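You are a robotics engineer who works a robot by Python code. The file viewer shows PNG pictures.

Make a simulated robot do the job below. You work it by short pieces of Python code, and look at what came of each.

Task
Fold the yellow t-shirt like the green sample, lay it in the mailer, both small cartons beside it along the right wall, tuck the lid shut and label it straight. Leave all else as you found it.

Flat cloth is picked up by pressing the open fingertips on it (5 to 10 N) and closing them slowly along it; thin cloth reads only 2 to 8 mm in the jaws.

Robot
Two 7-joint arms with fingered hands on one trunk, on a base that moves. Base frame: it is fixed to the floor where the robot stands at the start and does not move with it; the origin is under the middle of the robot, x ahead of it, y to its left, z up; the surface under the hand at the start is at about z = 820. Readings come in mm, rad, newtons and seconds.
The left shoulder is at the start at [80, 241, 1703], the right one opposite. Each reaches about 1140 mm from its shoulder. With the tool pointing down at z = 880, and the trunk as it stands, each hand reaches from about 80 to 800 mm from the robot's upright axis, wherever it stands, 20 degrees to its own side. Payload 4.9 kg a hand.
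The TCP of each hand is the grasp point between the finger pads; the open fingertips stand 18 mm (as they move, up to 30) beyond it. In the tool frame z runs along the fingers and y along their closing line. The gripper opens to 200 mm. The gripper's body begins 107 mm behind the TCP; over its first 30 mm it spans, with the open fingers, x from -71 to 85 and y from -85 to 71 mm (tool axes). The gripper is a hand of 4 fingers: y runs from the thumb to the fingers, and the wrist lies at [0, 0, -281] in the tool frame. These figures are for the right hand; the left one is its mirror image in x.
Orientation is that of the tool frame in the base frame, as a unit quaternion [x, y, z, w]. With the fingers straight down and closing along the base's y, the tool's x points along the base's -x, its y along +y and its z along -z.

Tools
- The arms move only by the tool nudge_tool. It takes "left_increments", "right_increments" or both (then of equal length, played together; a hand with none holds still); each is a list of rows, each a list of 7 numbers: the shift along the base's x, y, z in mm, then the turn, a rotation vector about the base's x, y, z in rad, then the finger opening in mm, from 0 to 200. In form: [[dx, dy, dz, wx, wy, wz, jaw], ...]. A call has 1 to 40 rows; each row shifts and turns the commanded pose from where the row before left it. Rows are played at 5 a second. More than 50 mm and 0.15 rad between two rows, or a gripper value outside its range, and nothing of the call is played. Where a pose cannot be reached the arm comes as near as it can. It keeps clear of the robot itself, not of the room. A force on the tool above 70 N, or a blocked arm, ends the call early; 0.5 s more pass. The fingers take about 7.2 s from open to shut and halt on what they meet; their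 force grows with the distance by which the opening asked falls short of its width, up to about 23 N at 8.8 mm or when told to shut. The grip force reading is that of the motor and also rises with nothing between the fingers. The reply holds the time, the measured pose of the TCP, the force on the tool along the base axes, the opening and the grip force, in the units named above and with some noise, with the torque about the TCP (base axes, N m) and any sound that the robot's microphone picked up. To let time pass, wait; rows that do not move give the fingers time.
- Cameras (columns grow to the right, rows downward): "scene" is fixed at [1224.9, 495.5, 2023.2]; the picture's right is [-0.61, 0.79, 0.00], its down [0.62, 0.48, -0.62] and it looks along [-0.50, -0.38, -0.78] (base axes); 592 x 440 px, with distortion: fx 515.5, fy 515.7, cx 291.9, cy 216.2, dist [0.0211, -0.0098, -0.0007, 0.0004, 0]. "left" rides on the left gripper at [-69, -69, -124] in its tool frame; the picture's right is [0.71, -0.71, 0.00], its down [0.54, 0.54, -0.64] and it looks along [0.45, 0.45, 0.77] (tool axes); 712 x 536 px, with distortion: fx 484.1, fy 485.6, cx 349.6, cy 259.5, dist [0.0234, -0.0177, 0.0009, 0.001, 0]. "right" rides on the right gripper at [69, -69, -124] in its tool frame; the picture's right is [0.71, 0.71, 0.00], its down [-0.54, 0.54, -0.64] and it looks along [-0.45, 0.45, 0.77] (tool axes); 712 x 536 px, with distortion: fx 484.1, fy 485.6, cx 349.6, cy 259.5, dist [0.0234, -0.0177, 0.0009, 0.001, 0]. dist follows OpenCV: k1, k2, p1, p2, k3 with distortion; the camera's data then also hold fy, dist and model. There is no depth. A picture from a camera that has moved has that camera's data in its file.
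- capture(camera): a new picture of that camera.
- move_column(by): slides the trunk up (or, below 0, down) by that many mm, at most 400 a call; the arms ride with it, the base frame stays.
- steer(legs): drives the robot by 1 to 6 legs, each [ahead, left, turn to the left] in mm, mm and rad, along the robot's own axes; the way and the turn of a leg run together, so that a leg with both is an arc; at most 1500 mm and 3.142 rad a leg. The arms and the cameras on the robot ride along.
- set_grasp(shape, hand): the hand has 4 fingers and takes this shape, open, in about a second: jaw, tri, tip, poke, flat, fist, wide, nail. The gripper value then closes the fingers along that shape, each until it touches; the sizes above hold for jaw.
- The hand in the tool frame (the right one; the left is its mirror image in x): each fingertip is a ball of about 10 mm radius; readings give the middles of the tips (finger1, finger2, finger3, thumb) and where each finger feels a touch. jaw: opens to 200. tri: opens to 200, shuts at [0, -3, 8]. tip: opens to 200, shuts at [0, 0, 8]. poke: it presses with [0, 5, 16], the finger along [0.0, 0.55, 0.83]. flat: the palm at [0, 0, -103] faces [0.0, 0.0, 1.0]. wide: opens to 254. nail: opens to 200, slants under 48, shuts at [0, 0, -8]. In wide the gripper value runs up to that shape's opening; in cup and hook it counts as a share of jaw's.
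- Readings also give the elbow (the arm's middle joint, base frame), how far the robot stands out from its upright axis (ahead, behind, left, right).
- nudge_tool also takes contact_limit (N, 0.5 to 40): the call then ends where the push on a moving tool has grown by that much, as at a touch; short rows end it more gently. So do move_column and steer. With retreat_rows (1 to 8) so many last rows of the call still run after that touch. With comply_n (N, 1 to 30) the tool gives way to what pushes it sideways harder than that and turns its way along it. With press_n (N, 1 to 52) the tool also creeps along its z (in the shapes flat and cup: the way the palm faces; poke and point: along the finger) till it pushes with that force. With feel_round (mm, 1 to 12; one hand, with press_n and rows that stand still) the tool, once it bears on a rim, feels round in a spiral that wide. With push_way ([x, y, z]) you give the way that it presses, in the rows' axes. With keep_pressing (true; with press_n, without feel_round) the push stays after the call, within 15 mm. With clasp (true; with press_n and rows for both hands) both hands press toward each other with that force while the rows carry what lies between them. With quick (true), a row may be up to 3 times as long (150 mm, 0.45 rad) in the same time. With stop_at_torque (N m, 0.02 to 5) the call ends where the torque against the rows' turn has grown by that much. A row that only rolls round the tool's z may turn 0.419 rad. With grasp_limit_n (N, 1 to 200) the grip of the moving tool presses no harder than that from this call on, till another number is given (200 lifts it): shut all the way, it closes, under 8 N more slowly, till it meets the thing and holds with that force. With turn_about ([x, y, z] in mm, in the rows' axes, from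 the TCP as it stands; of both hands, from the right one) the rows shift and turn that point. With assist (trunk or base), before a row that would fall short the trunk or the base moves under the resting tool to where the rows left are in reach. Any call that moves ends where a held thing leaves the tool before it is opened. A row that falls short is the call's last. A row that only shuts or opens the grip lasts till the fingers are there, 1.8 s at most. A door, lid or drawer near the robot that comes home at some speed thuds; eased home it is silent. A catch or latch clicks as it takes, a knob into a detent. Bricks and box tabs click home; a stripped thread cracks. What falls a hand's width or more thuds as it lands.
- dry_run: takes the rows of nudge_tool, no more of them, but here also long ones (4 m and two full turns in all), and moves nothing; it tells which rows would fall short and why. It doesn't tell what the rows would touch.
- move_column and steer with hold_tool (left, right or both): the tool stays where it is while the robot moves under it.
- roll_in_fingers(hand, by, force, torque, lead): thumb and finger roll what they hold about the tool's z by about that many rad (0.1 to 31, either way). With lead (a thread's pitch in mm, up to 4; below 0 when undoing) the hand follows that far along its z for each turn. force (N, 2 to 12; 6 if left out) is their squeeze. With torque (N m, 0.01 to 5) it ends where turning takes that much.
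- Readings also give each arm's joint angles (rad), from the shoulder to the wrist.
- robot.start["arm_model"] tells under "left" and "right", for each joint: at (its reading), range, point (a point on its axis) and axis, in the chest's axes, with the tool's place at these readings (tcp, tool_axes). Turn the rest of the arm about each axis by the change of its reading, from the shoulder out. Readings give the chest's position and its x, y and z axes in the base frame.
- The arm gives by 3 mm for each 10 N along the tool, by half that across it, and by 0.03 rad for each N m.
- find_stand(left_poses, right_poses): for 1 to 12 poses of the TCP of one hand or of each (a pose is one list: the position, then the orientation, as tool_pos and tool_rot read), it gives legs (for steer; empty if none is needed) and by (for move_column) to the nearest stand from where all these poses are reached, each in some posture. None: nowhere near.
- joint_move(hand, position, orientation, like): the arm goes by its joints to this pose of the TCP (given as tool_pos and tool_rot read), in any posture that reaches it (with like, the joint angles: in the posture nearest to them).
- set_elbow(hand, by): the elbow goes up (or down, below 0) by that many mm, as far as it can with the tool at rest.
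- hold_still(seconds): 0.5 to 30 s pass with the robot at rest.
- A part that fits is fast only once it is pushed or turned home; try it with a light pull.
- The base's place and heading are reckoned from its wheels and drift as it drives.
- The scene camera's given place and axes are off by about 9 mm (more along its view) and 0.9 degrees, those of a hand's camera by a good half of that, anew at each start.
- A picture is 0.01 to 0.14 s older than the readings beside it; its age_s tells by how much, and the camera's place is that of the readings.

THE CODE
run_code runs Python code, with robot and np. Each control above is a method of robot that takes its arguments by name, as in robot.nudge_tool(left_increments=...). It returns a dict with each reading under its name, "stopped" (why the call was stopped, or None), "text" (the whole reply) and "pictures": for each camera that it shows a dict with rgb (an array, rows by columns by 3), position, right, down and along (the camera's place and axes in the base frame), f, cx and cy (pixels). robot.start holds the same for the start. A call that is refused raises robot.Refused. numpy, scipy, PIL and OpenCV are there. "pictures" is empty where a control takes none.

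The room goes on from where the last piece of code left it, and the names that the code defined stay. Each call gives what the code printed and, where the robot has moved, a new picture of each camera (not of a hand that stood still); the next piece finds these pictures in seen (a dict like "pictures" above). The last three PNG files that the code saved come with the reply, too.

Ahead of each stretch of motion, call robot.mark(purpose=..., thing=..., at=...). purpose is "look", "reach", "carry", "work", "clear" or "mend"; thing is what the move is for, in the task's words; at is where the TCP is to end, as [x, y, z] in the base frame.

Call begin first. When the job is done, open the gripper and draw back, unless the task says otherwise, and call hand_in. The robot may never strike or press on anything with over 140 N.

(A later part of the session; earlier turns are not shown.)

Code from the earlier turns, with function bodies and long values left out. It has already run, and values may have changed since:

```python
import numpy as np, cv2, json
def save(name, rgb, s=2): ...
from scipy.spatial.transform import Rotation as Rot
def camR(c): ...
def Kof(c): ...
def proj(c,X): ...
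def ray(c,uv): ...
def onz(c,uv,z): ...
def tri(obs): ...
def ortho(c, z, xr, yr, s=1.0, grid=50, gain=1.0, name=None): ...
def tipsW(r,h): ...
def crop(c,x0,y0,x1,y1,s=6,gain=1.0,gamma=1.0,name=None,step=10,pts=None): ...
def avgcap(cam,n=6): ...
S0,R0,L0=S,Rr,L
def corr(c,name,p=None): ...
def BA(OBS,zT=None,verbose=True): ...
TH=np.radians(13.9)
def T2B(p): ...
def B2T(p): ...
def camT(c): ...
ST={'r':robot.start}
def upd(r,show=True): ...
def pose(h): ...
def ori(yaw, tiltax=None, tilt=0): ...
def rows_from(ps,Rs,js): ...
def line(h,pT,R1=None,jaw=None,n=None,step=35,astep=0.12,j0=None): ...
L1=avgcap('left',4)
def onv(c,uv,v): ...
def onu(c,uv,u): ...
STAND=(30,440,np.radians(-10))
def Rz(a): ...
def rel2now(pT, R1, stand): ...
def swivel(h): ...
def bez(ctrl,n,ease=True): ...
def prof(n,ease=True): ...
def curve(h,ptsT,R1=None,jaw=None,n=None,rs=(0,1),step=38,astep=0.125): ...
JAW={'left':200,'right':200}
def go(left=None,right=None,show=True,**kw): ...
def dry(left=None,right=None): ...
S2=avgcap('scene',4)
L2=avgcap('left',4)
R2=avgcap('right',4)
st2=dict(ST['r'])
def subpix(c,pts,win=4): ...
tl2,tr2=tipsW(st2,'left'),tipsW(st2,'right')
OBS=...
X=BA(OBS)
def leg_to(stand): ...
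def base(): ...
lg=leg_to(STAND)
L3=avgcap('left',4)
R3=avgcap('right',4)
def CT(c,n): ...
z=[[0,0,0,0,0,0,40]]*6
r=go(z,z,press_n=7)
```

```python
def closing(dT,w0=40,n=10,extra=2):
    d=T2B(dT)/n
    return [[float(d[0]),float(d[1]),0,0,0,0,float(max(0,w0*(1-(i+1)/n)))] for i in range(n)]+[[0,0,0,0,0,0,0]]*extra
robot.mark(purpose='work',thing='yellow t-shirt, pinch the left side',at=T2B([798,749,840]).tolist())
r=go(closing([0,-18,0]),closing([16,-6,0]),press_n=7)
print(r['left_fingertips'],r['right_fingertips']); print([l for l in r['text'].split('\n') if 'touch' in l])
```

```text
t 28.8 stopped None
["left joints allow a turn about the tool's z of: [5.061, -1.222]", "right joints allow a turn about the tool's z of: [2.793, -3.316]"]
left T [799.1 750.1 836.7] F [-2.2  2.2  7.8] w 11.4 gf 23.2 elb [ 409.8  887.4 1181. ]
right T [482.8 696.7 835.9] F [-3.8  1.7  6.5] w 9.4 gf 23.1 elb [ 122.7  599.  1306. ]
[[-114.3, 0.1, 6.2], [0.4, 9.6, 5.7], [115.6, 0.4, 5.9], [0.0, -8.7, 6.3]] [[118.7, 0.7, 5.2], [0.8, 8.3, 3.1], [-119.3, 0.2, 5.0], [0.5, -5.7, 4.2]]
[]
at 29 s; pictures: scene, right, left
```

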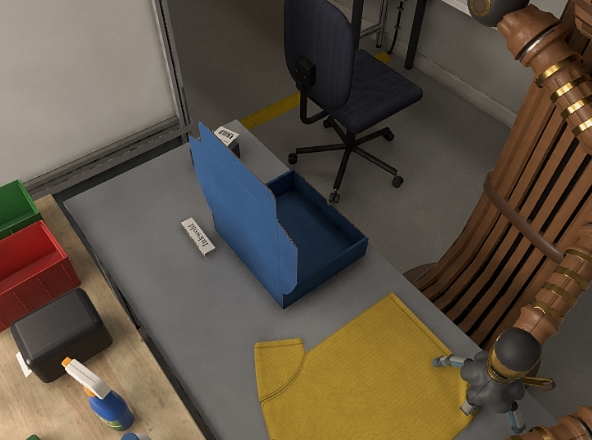

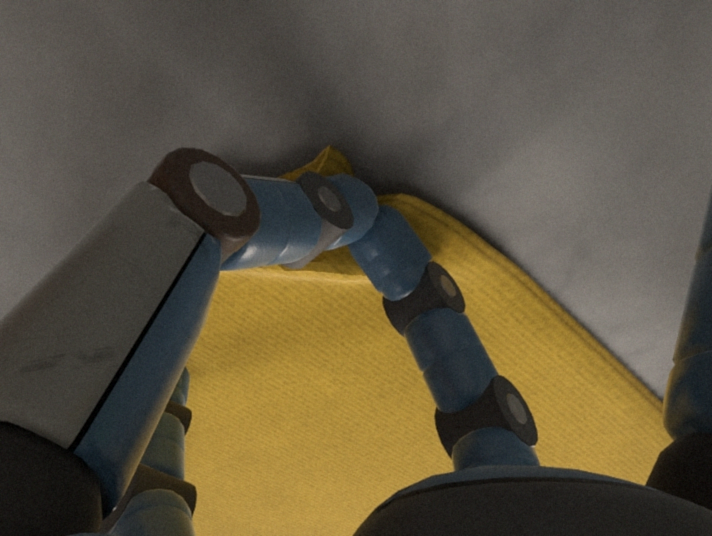

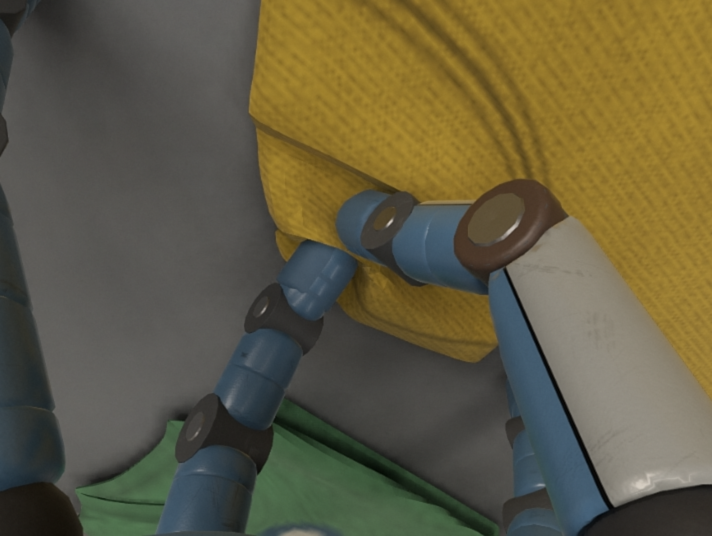

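```python
L4=avgcap('left',4); R4=avgcap('right',4)
crop(L4,220,80,520,380,4,gain=1.5,gamma=.85,name='c1.png',step=20)
crop(R4,200,100,520,340,4,gain=1.4,gamma=.8,name='c2.png',step=20)
print(r['text'])
```

```text
t: 28.8
left_tool_pos: [955.9, 536.2, 836.7]
left_tool_rot: [0.12, 0.993, 0.001, 0.002]
left_force: [-1.6, 2.7, 7.8]
left_mean force: [-1.21, 2.63, 7.05]
left_torque: [-0.35, -0.12, -0.16]
left_gripper_width: 11.4
left_finger_force: 23.2
left_shape: tip
left_fingertips: [[-114.3, 0.1, 6.2], [0.4, 9.6, 5.7], [115.6, 0.4, 5.9], [0.0, -8.7, 6.3]]
left_joint angles: [1.025, 0.846, -1.433, 1.297, 0.833, -1.487, 1.998]
left_elbow: [611.0, 763.0, 1181.0]
right_tool_pos: [636.0, 560.3, 835.9]
right_tool_rot: [0.786, 0.618, -0.002, 0.0]
right_force: [-3.3, 2.6, 6.5]
right_mean force: [-3.54, 2.62, 6.48]
right_torque: [-0.37, -0.39, 0.05]
right_gripper_width: 9.4
right_finger_force: 23.1
right_shape: tip
right_fingertips: [[118.7, 0.7, 5.2], [0.8, 8.3, 3.1], [-119.3, 0.2, 5.0], [0.5, -5.7, 4.2]]
right_joint angles: [-1.716, 1.223, 1.948, 1.267, -1.323, -1.122, 0.148]
right_elbow: [263.0, 552.0, 1306.0]
left joints allow a turn about the tool's z of: [5.061, -1.222]
right joints allow a turn about the tool's z of: [2.793, -3.316]
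trunk travel left (down, up): [-491.0, 349.0]
robot x, y, heading: [138.9, 418.7, -0.411]
stands out: [820.0, 300.0, 600.0, 330.0]
chest position: [143.5, 418.1, 1472.9]
chest axes: [[0.9148, -0.4039, -0.0021], [0.4039, 0.9148, -0.0032], [0.0032, 0.0021, 1.0]]
at 29 s; pictures: c1.png, c2.png
```

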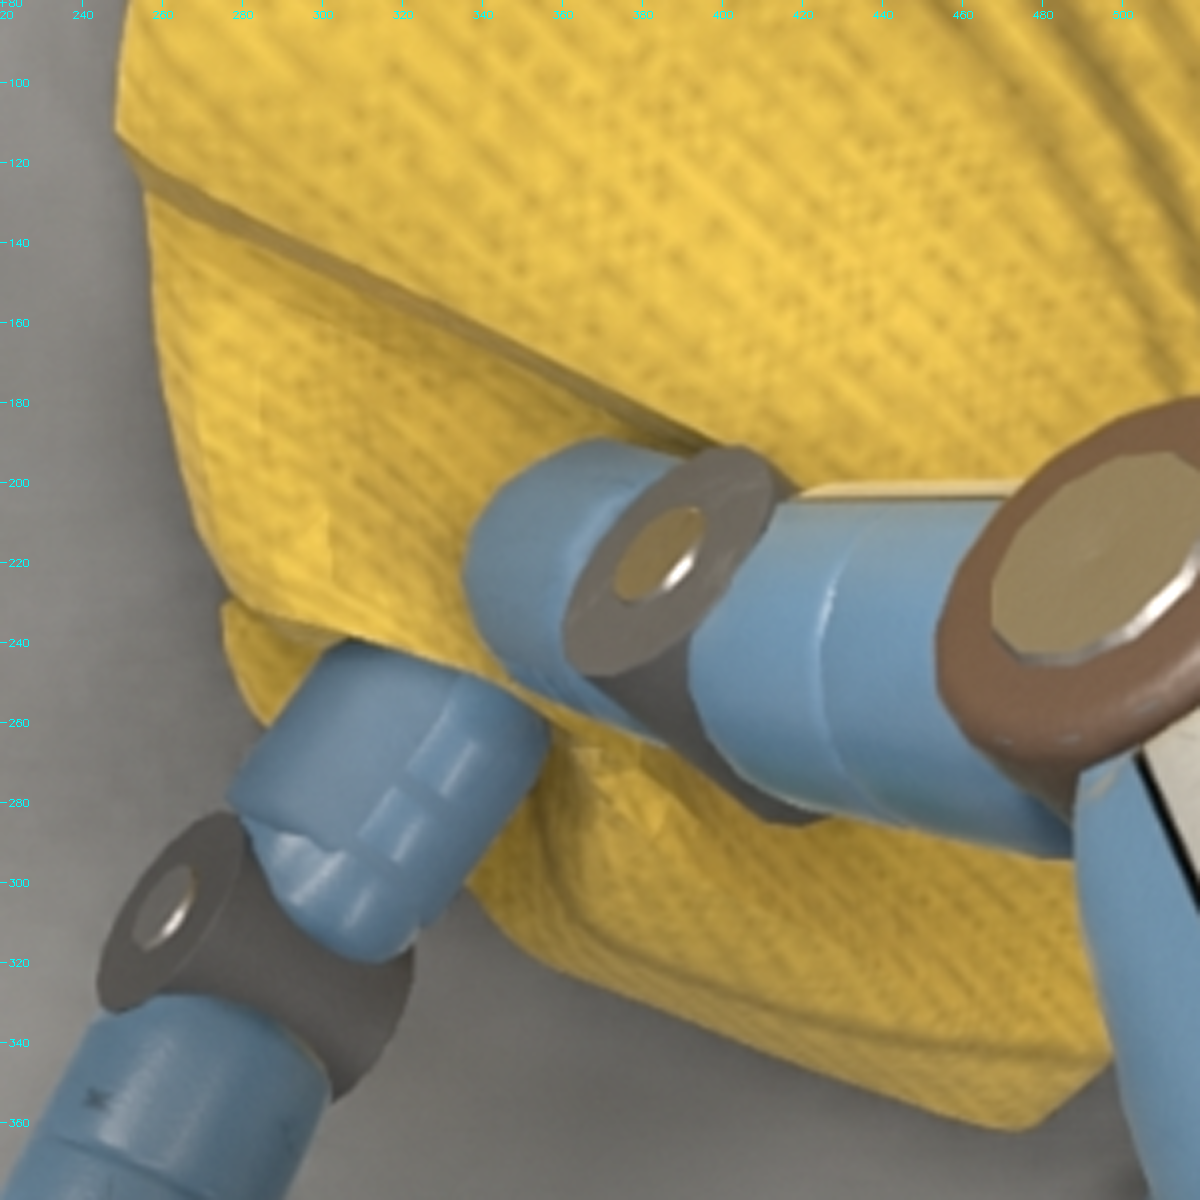

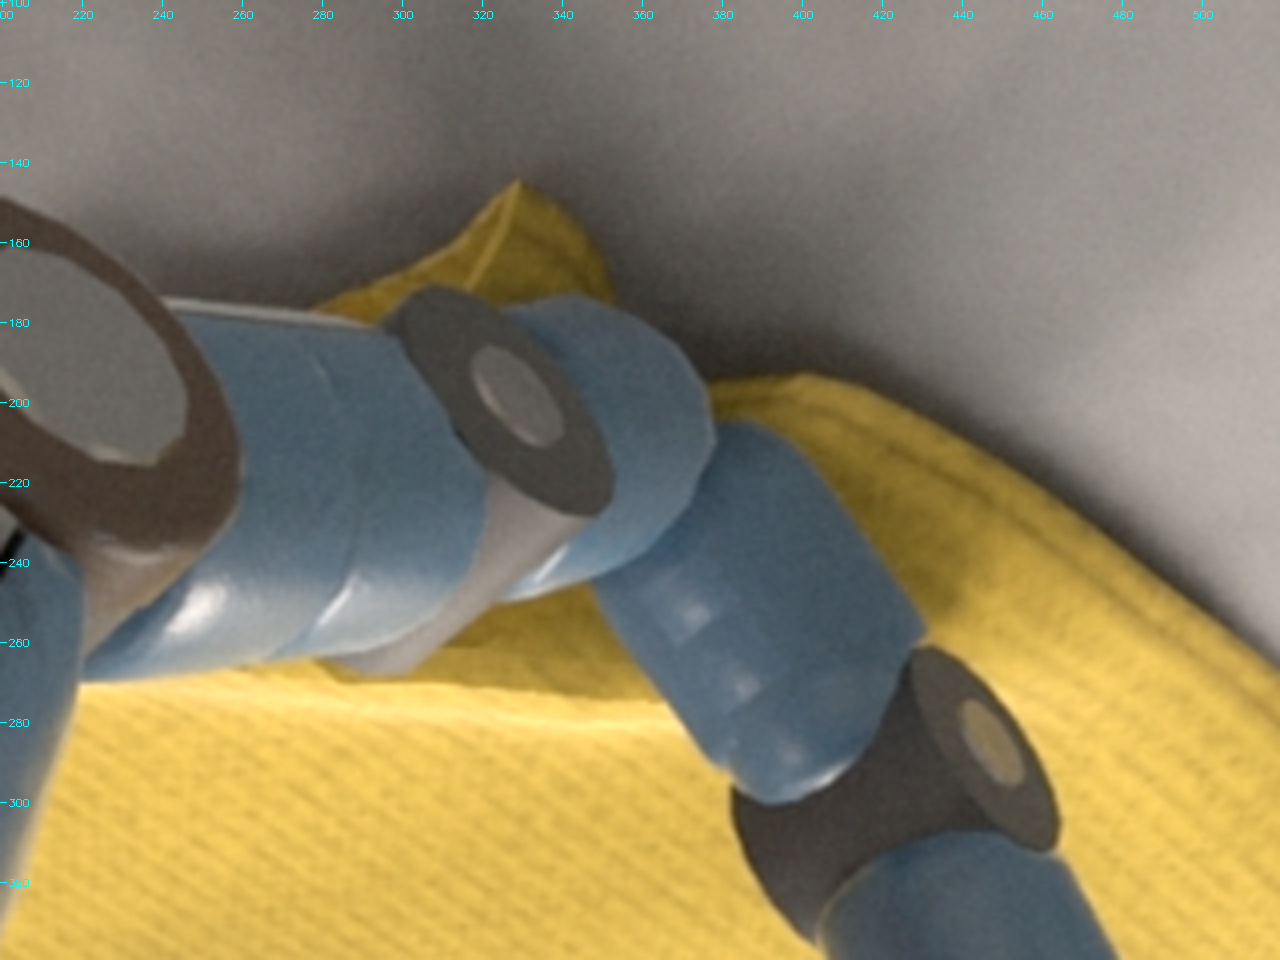

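```python
def movel(h,ptsT,jaw=None,Rs=None):
    p0,R0_=pose(h); ps=[p0]+[T2B(p) for p in ptsT]
    Rs=[R0_]*len(ps) if Rs is None else [R0_]+list(Rs)
    jaw=JAW[h] if jaw is None else jaw
    js=[0]+list(jaw) if np.ndim(jaw) else [jaw]*len(ps)
    return rows_from(ps,Rs,js)
robot.mark(purpose='work',thing='yellow t-shirt, fold the left side in',at=T2B([799,521,852]).tolist())
r=go(movel('left',[[799,748,845],[799,742,858],[799,732,872],[799,722,882]]),movel('right',[[483,696,843],[483,692,852],[483,686,861],[483,680,868]]))
print(r['left_fingertips'],r['right_fingertips'])
```

```text
t 29.8 stopped stopped in row 4 (right hand): the held thing left the tool; the commanded pose is now the measured one
["left joints allow a turn about the tool's z of: [5.236, -1.047]", "right joints allow a turn about the tool's z of: [1.745, -3.491]", 'stopped in row 4 (right hand): the held thing left the tool; the commanded pose is now the measured one']
left T [798.4 728.6 872. ] F [-2.3  1.6  0.7] w 10.9 gf 23.0 elb [ 412.7  888.2 1185. ]
right T [482.9 683.1 860.3] F [-2.  -0.5 -2.3] w 0.5 gf 0.1 elb [ 110.8  605.3 1319. ]
[[-114.3, 0.1, 6.2], [0.4, 9.6, 5.7], [115.6, 0.4, 5.9], [0.0, -8.7, 6.3]] [[136.9, -0.3, -6.1], [0.5, 10.1, 6.5], [-137.2, 0.8, -5.1], [0.0, -6.9, 8.3]]
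at 30 s; pictures: scene, right, left
```

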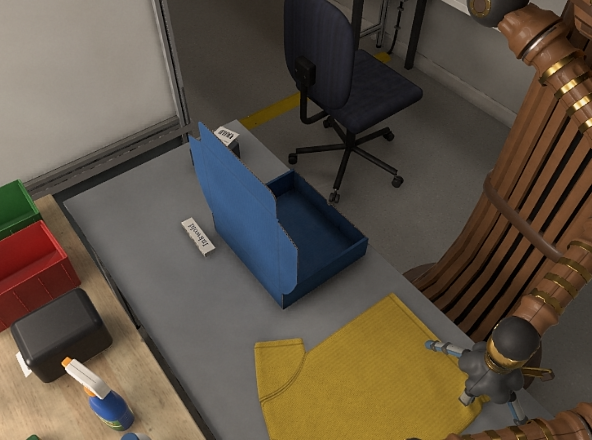

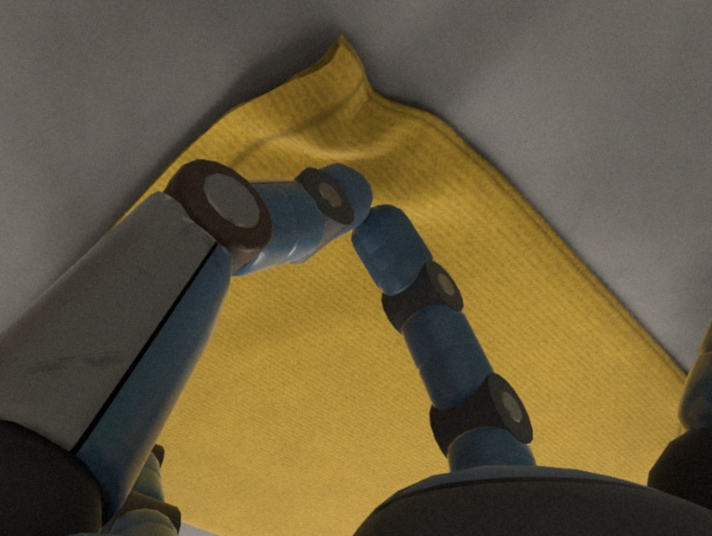

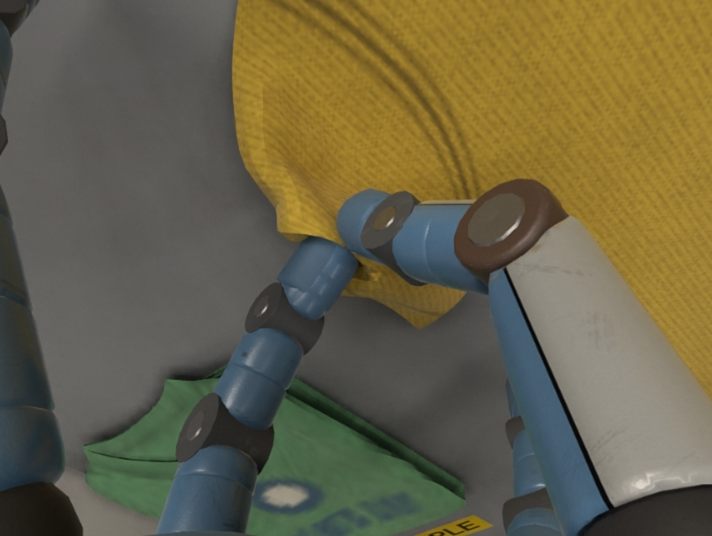

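```python
L5=avgcap('left',3); R5=avgcap('right',4); S5=avgcap('scene',3)
ortho(CT(R5,'right'),824,(400,640),(540,760),4,name='o1.png',gain=1.5,grid=20)
ortho(CT(S5,'scene'),823,(380,960),(220,760),1.6,name='o2.png',gain=1.2,grid=20)
crop(R5,150,10,520,260,4,gain=1.5,gamma=.8,name='c2.png',step=20)
```

```text
at 30 s; pictures: o1.png, o2.png, c2.png
```

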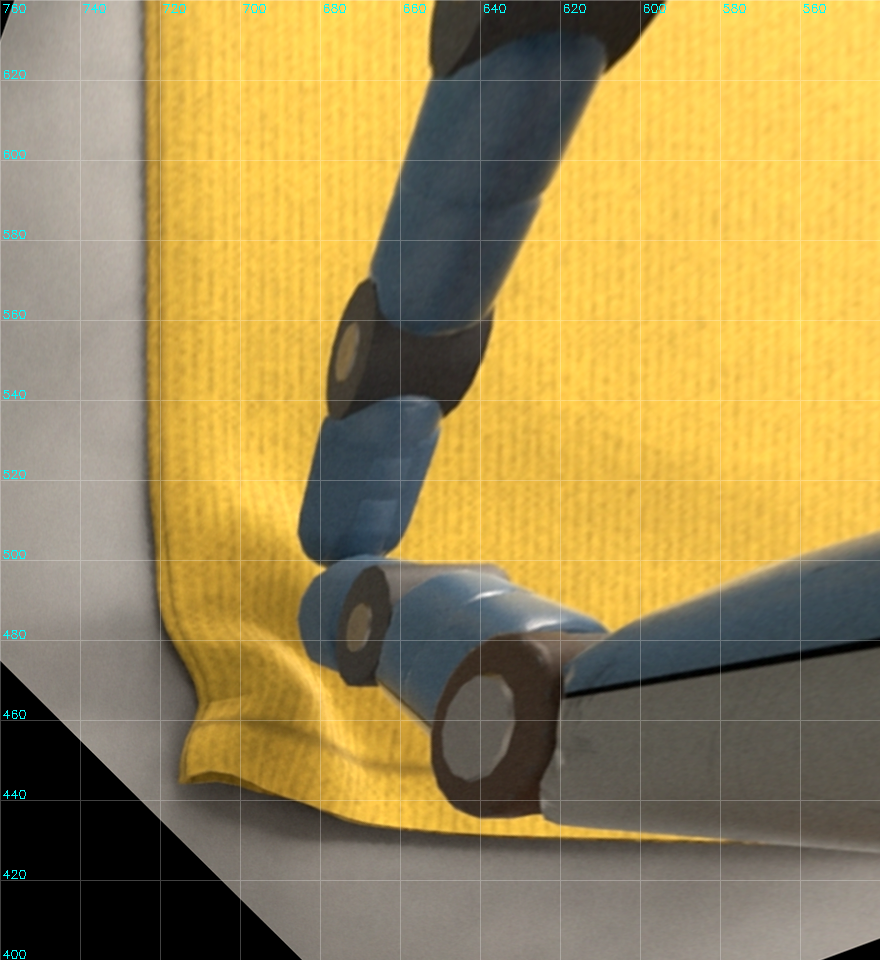

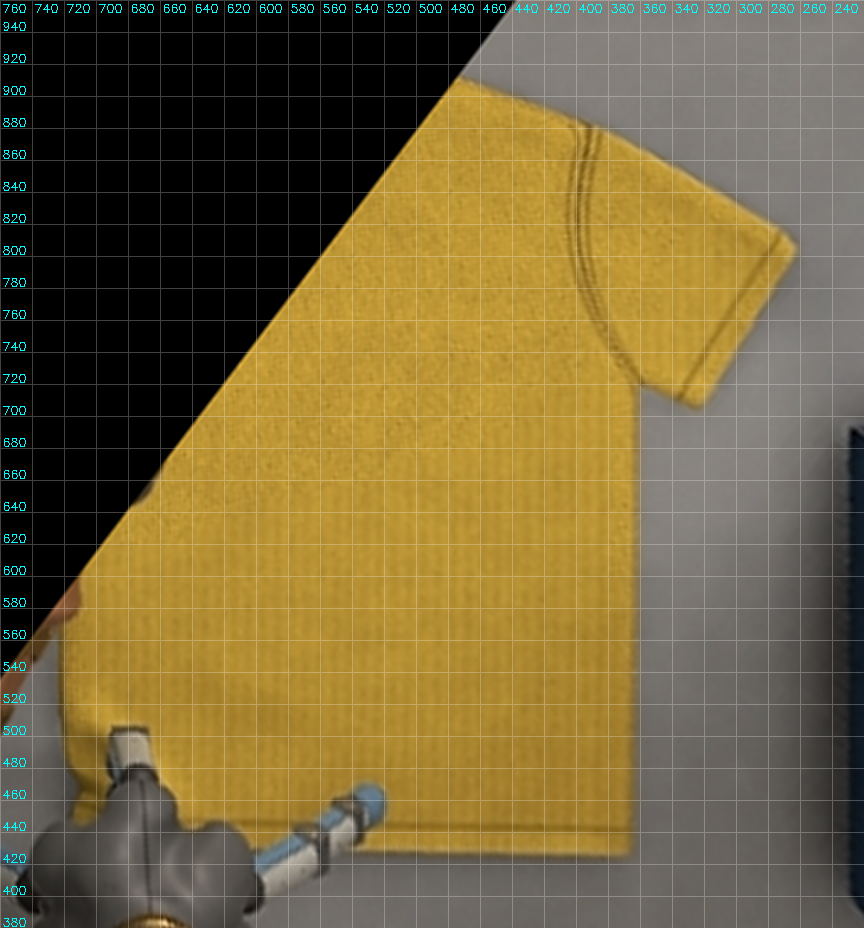

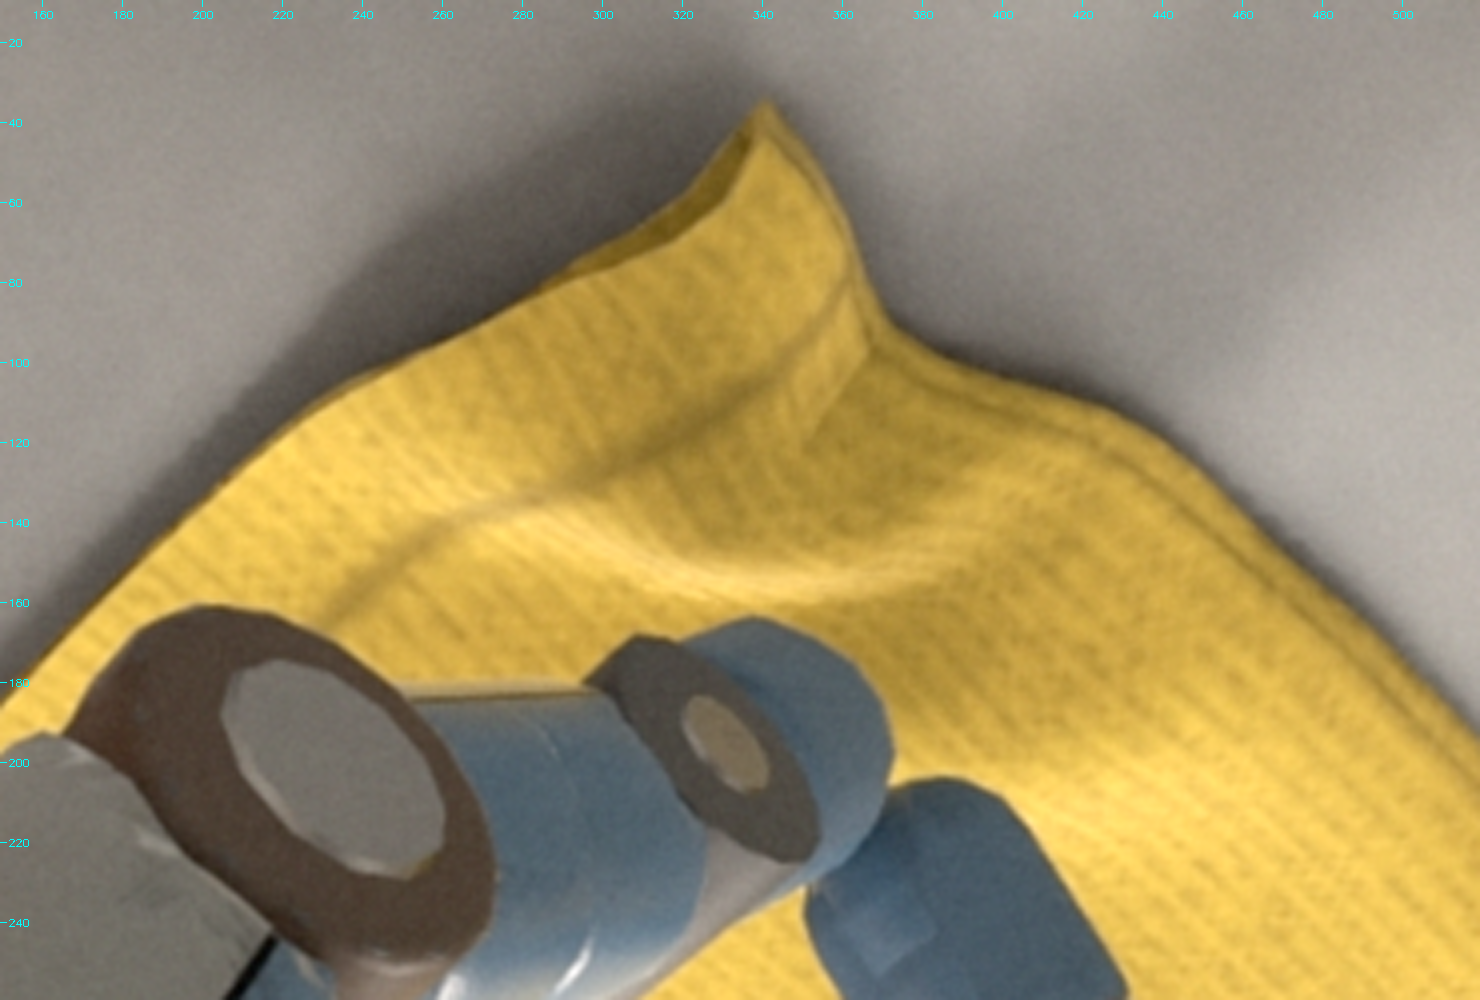

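```python
robot.mark(purpose='mend',thing='yellow t-shirt, left hem corner',at=T2B([458,704,840]).tolist())
r=go(None,curve('right',[[478,686,890],[458,704,895],[458,704,872]],ori(-135),54,n=8))
r=go(None,movel('right',[[458,704,860],[458,704,848]]))
r=go(None,[[0,0,0,0,0,0,54]]*5,press_n=7)
print(r['right_fingertips'])
```

```text
t 32.1 stopped None
["right joints allow a turn about the tool's z of: [1.047, -4.363]"]
left T [798.6 729.  872.2] F [-1.5  1.7 -0.1] w 10.9 gf 23.1 elb [ 413.7  888.4 1185. ]
right T [457.9 704.1 871.7] F [-2.3  0.2 -1.7] w 53.3 gf 0.1 elb [  92.4  613.2 1339. ]
t 33.0 stopped None
["right joints allow a turn about the tool's z of: [1.92, -4.363]"]
left T [798.6 729.  872.1] F [-1.5  1.6 -0.1] w 10.9 gf 22.6 elb [ 412.7  888.2 1185. ]
right T [458.3 703.7 847.8] F [-0.4  0.8 -1.8] w 53.3 gf 0.0 elb [ 100.6  609.  1327. ]
t 34.6 stopped None
["right joints allow a turn about the tool's z of: [1.92, -4.363]"]
left T [798.5 728.8 871.9] F [-1.6  1.6  0. ] w 10.9 gf 22.9 elb [ 413.9  887.4 1185. ]
right T [458.5 703.9 838.9] F [-0.1 -0.   8.8] w 55.6 gf 0.1 elb [ 102.3  606.3 1320. ]
[[145.2, -0.8, -13.7], [-0.2, 34.7, 7.3], [-146.2, -0.2, -13.4], [0.4, -35.4, 8.1]]
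at 35 s; pictures: scene, right
```

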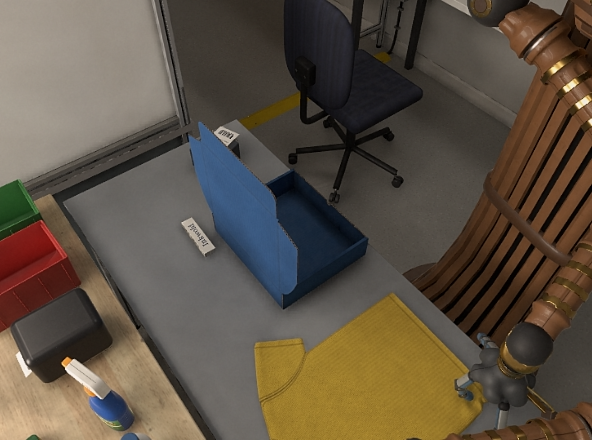

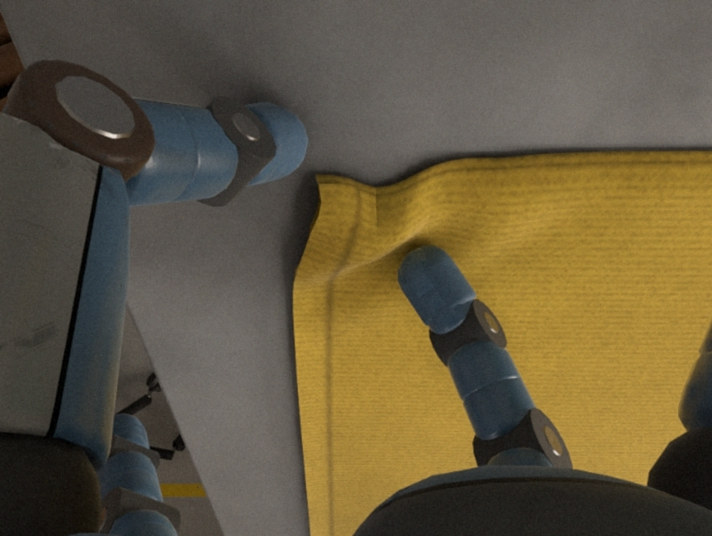

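```python
r=go(None,closing([17,-17,0],w0=54,n=12),press_n=7)
print(r['right_fingertips'])
R6=avgcap('right',4)
crop(R6,200,100,520,340,4,gain=1.4,gamma=.8,name='c2.png',step=20)
```

```text
t 37.9 stopped None
["right joints allow a turn about the tool's z of: [2.094, -4.363]"]
left T [798.4 728.9 872.2] F [-0.6  1.2  0.6] w 10.9 gf 22.8 elb [ 413.9  887.4 1185. ]
right T [474.7 688.1 834.5] F [-1.9  0.9  7.8] w 14.3 gf 22.8 elb [ 115.7  602.4 1315. ]
[[119.8, -0.3, 5.6], [0.6, 6.7, 1.7], [-123.8, -0.4, 3.2], [0.1, -6.3, 1.8]]
at 38 s; pictures: scene, right, c2.png
```

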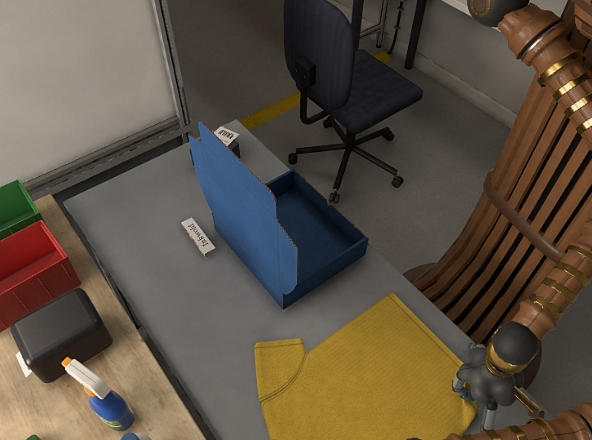

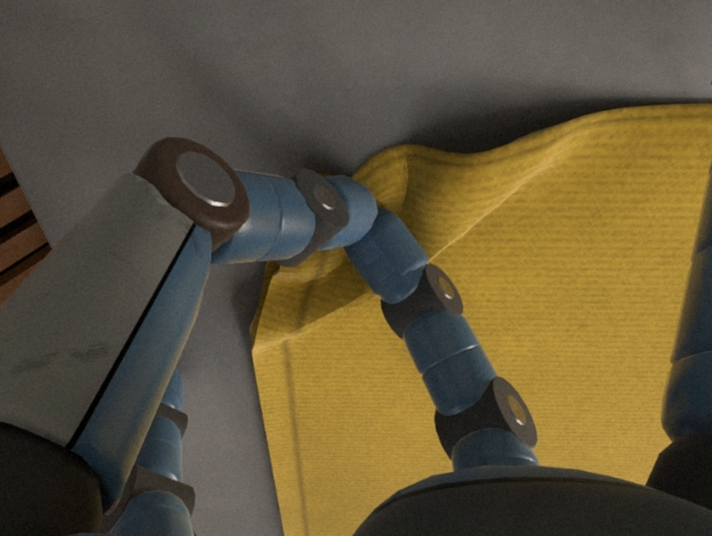

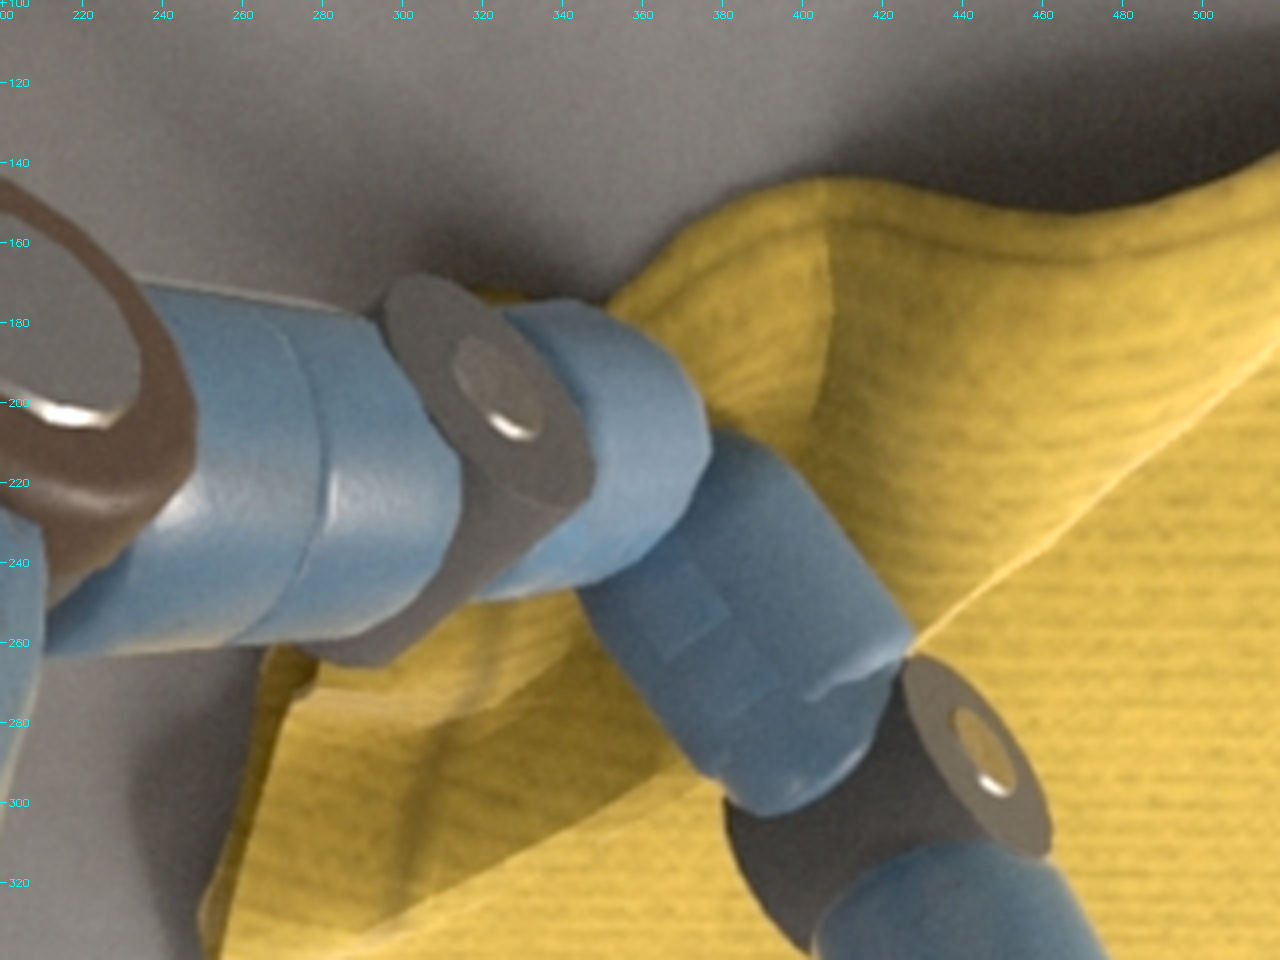

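```python
robot.mark(purpose='work',thing='yellow t-shirt, fold the left side in',at=T2B([480,590,850]).tolist())
r=go(None,movel('right',[[475,688,840],[475,686,847],[475,683,855],[475,678,863]]))
print(r['right_fingertips'])
```

```text
t 39.1 stopped stopped in row 4 (right hand): the held thing left the tool; the commanded pose is now the measured one
["right joints allow a turn about the tool's z of: [1.396, -4.363]", 'stopped in row 4 (right hand): the held thing left the tool; the commanded pose is now the measured one']
left T [798.6 728.9 872.1] F [0.1 1.  0.4] w 10.9 gf 22.7 elb [ 413.7  888.4 1185. ]
right T [475.  677.8 857.7] F [ 0.1  1.8 -1.1] w 8.1 gf 0.1 elb [ 106.   608.3 1327. ]
[[141.8, 0.1, -9.2], [-0.2, 12.7, 7.1], [-141.6, 0.5, -8.0], [-0.6, -10.5, 6.9]]
at 39 s; pictures: scene, right
```

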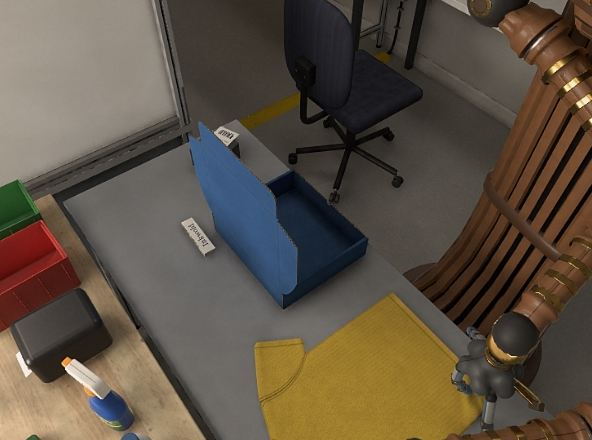

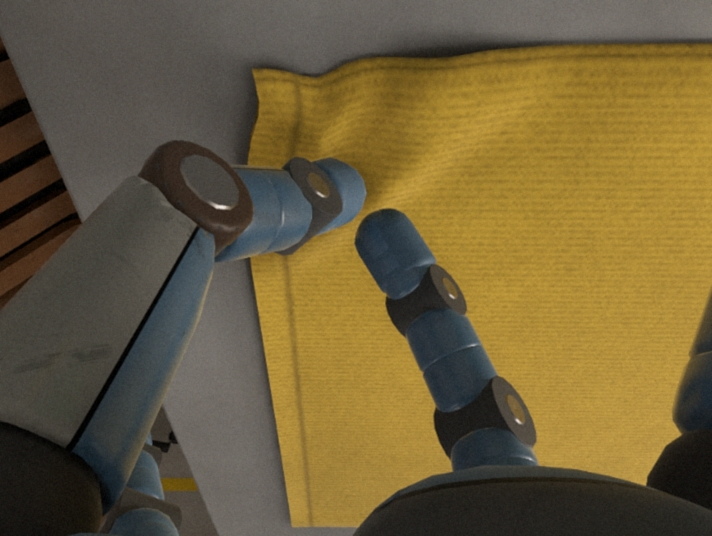

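```python
R7=avgcap('right',4)
ortho(CT(R7,'right'),824,(400,640),(540,760),4,name='o1.png',gain=1.5,grid=20)
print(onz(CT(R7,'right'),[(252,69),(700,44),(291,526),(250,260)],824))
```

```text
[[441.  719.2 824. ]
 [580.4 726.6 824. ]
 [425.5 364.9 824. ]
 [429.5 639.  824. ]]
at 39 s; pictures: o1.png
```

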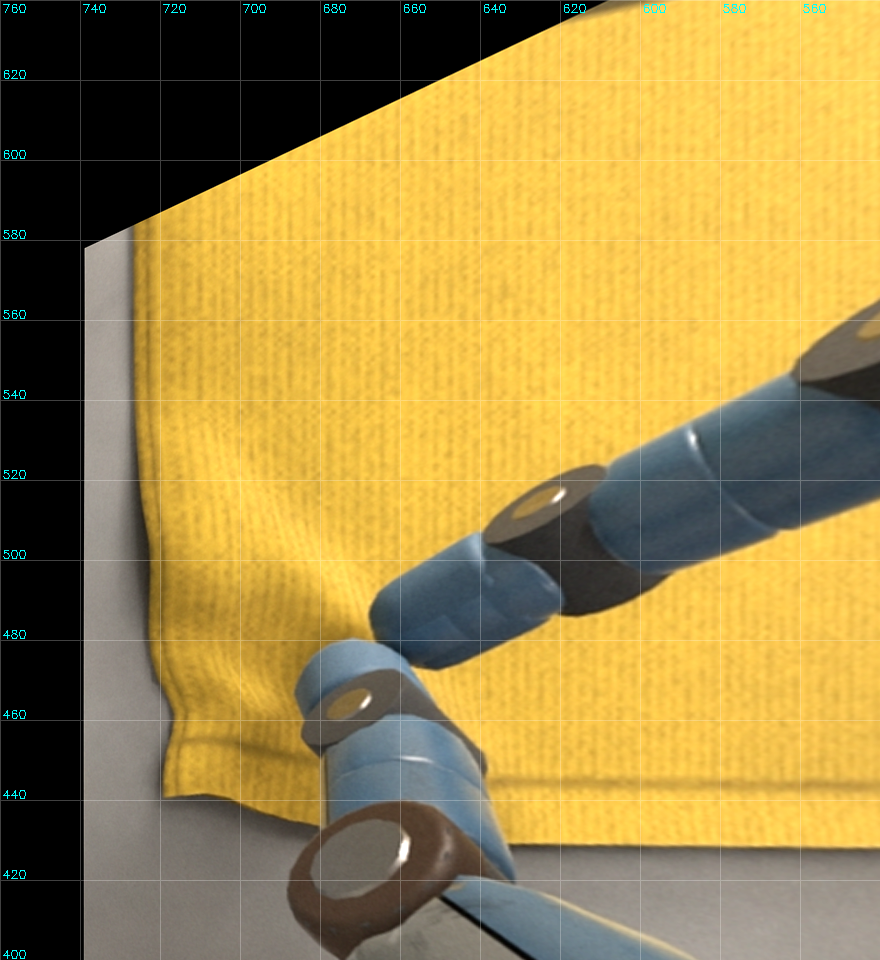

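```python
robot.mark(purpose='mend',thing='yellow t-shirt, left hem corner',at=T2B([495,691,840]).tolist())
r=go(None,curve('right',[[480,682,875],[495,691,878],[495,691,862]],ori(-105),72,n=8),show=False)
r=go(None,movel('right',[[495,691,855],[495,691,848]]),show=False)
r=go(None,[[0,0,0,0,0,0,72]]*5,press_n=9)
Ra=robot.capture(camera='right')['pictures']['right']
rows=closing([29,-8,0],w0=72,n=18)
r=go(None,rows[:14],press_n=9)
print(r['right_fingertips'])
save('c1.png',Ra['rgb'],1.2)
```

```text
t 44.0 stopped None
["right joints allow a turn about the tool's z of: [2.618, -3.84]"]
left T [798.5 729.1 871.7] F [-0.3  1.3  0.6] w 10.9 gf 23.0 elb [ 413.   887.2 1185. ]
right T [495.1 692.4 837.3] F [-1.8  1.7  4.5] w 69.2 gf 3.7 elb [ 130.7  595.8 1301. ]
t 47.5 stopped None
["right joints allow a turn about the tool's z of: [2.618, -3.665]"]
left T [798.1 728.8 872.4] F [-2.5  0.9  0.8] w 10.9 gf 23.0 elb [ 413.9  887.4 1185. ]
right T [517.2 687.3 834.8] F [-1.7  0.5 12.5] w 19.2 gf 15.6 elb [ 152.7  590.  1296. ]
[[122.3, 0.3, 1.9], [-0.4, 8.4, 0.4], [-124.9, -0.3, 3.3], [-0.1, -11.4, 3.5]]
at 48 s; pictures: scene, right, c1.png
```

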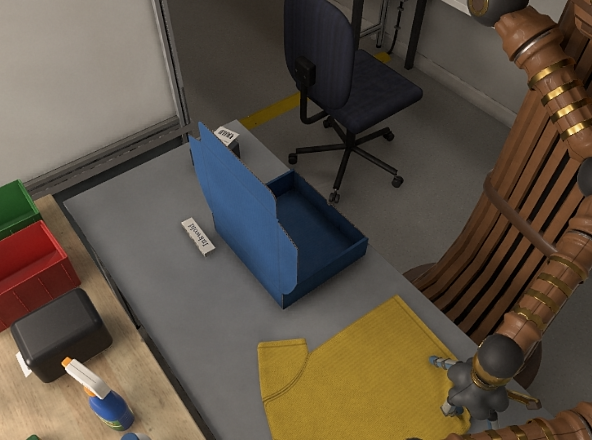

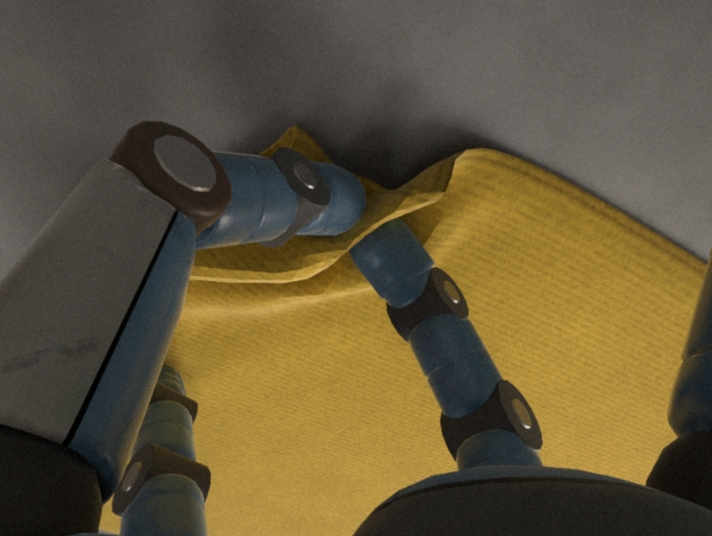

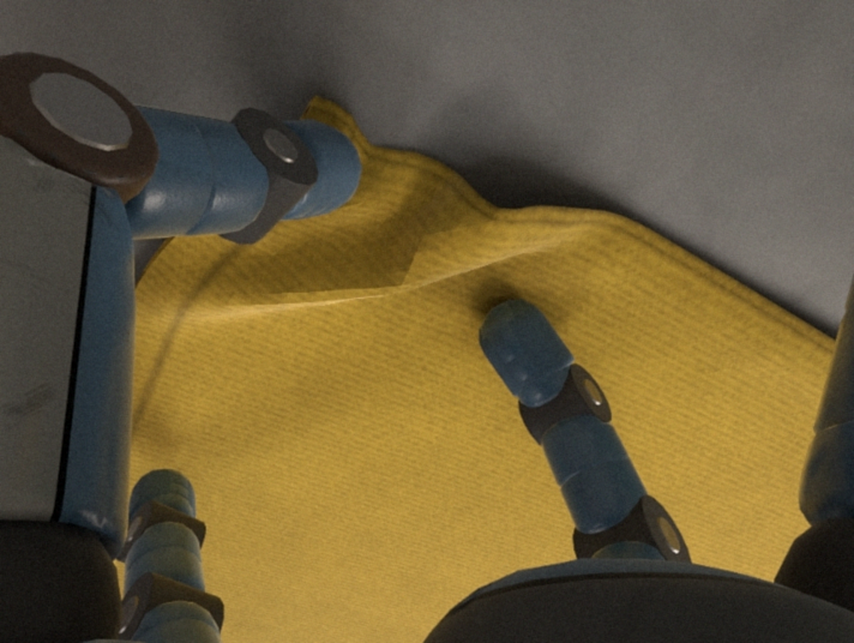

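```python
robot.mark(purpose='work',thing='yellow t-shirt, fold the left side in',at=T2B([510,600,850]).tolist())
r=go(None,movel('right',[[517,687,836],[517,687,838],[517,687,840],[517,686,845],[517,684,853],[517,680,862]],jaw=0))
print(r['right_fingertips'])
S8=avgcap('scene',3); R8=avgcap('right',3); L8=avgcap('left',3)
ortho(CT(S8,'scene'),823,(380,960),(220,800),1.6,name='o2.png',gain=1.2,grid=20)
ortho(CT(R8,'right'),823,(380,960),(320,800),1.6,name='o1.png',gain=1.2,grid=20)
```

```text
t 49.3 stopped None
["right joints allow a turn about the tool's z of: [1.92, -3.84]"]
left T [798.6 729.  872.2] F [-1.1  0.1 -0.3] w 10.9 gf 23.4 elb [ 412.7  888.2 1185. ]
right T [517.2 678.9 856.4] F [-1.4  1.2 -0.7] w 17.4 gf 22.3 elb [ 141.1  595.3 1305. ]
[[115.5, 0.3, 6.1], [-0.6, 10.9, 3.2], [-123.3, -0.6, 4.1], [-0.4, -10.5, 3.7]]
at 49 s; pictures: scene, right, o2.png, o1.png
```

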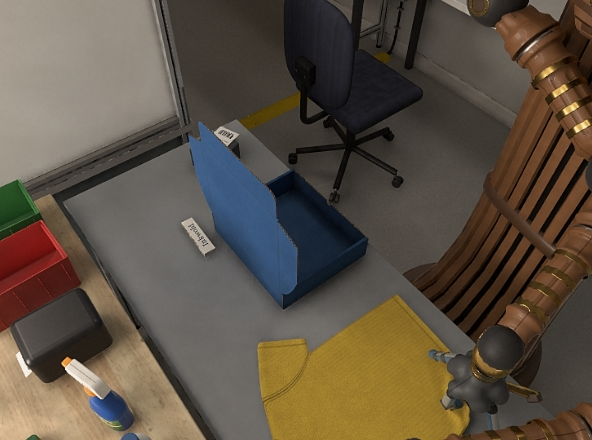

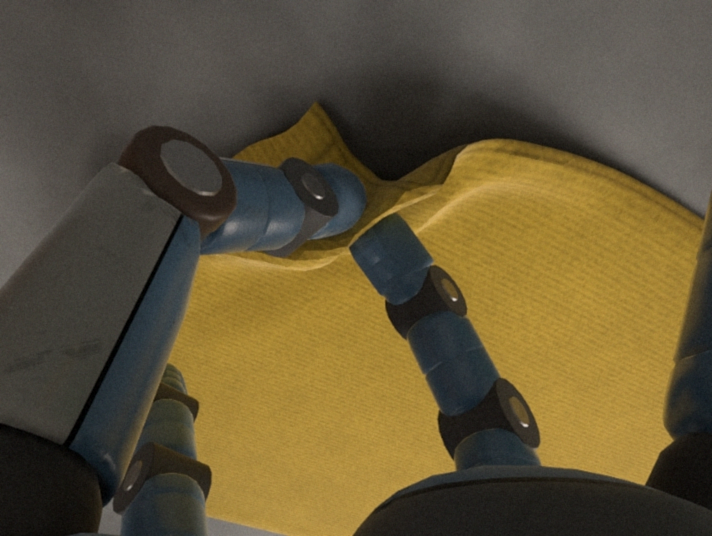

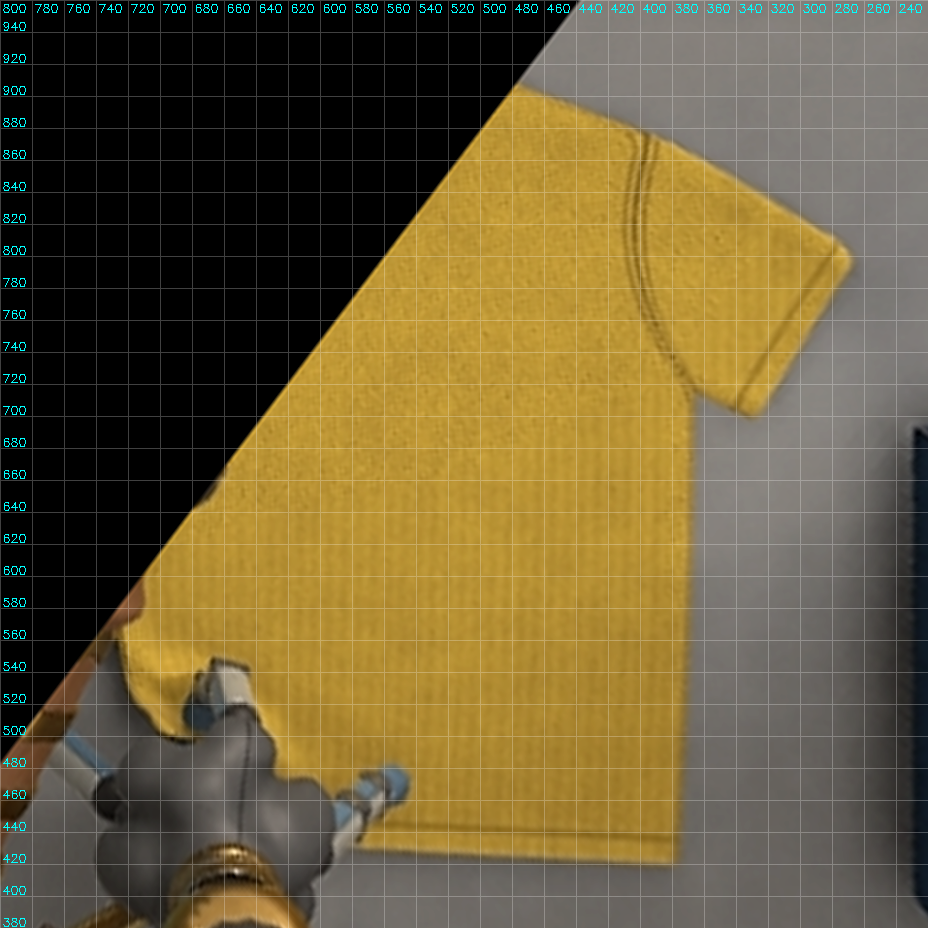

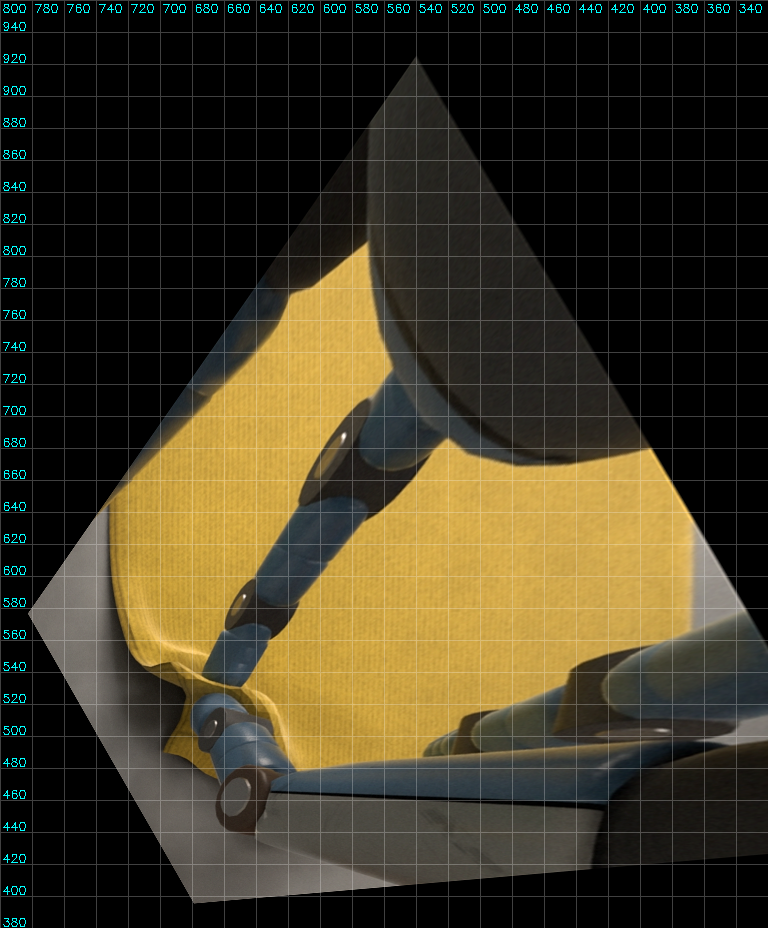

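```python
from scipy.interpolate import CubicSpline
def spl(h,ptsT,n,jaw=None,R1=None,ease=True,rs=(0,1)):
    p0,R0_=pose(h); P_=np.array([p0]+[T2B(p) for p in ptsT])
    d=np.r_[0,np.cumsum(np.linalg.norm(np.diff(P_,axis=0),axis=1))]
    cs=CubicSpline(d,P_,bc_type='natural'); q=prof(n,ease)
    R1=R0_ if R1 is None else R1; rv=(R1*R0_.inv()).as_rotvec(); s=np.clip((q-rs[0])/(rs[1]-rs[0]),0,1)
    jaw=JAW[h] if jaw is None else jaw
    return rows_from(cs(q*d[-1]),[Rot.from_rotvec(rv*k)*R0_ for k in s],[jaw]*(n+1))
rl=spl('left',[[799,695,902],[798,645,918],[797,595,906],[796,555,882]],14)
rr=spl('right',[[519,664,868],[521,646,873],[523,626,868]],14)
r=go(rl,rr)
print(r['left_fingertips'],r['right_fingertips'])
```

```text
t 52.5 stopped None
["left joints allow a turn about the tool's z of: [5.411, -0.698]", "right joints allow a turn about the tool's z of: [1.047, -3.665]"]
left T [795.7 554.8 881.7] F [-1.4  0.8  0.6] w 10.9 gf 23.0 elb [ 463.   805.8 1182. ]
right T [523.3 625.2 867.8] F [ 0.4  1.8 -1.9] w 17.4 gf 22.9 elb [ 136.3  598.3 1309. ]
[[-114.3, 0.1, 6.2], [0.4, 9.6, 5.7], [115.6, 0.4, 5.9], [0.0, -8.7, 6.3]] [[115.5, 0.3, 6.1], [-0.6, 10.9, 3.2], [-123.3, -0.6, 4.1], [-0.4, -10.5, 3.7]]
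at 53 s; pictures: scene, right, left
```

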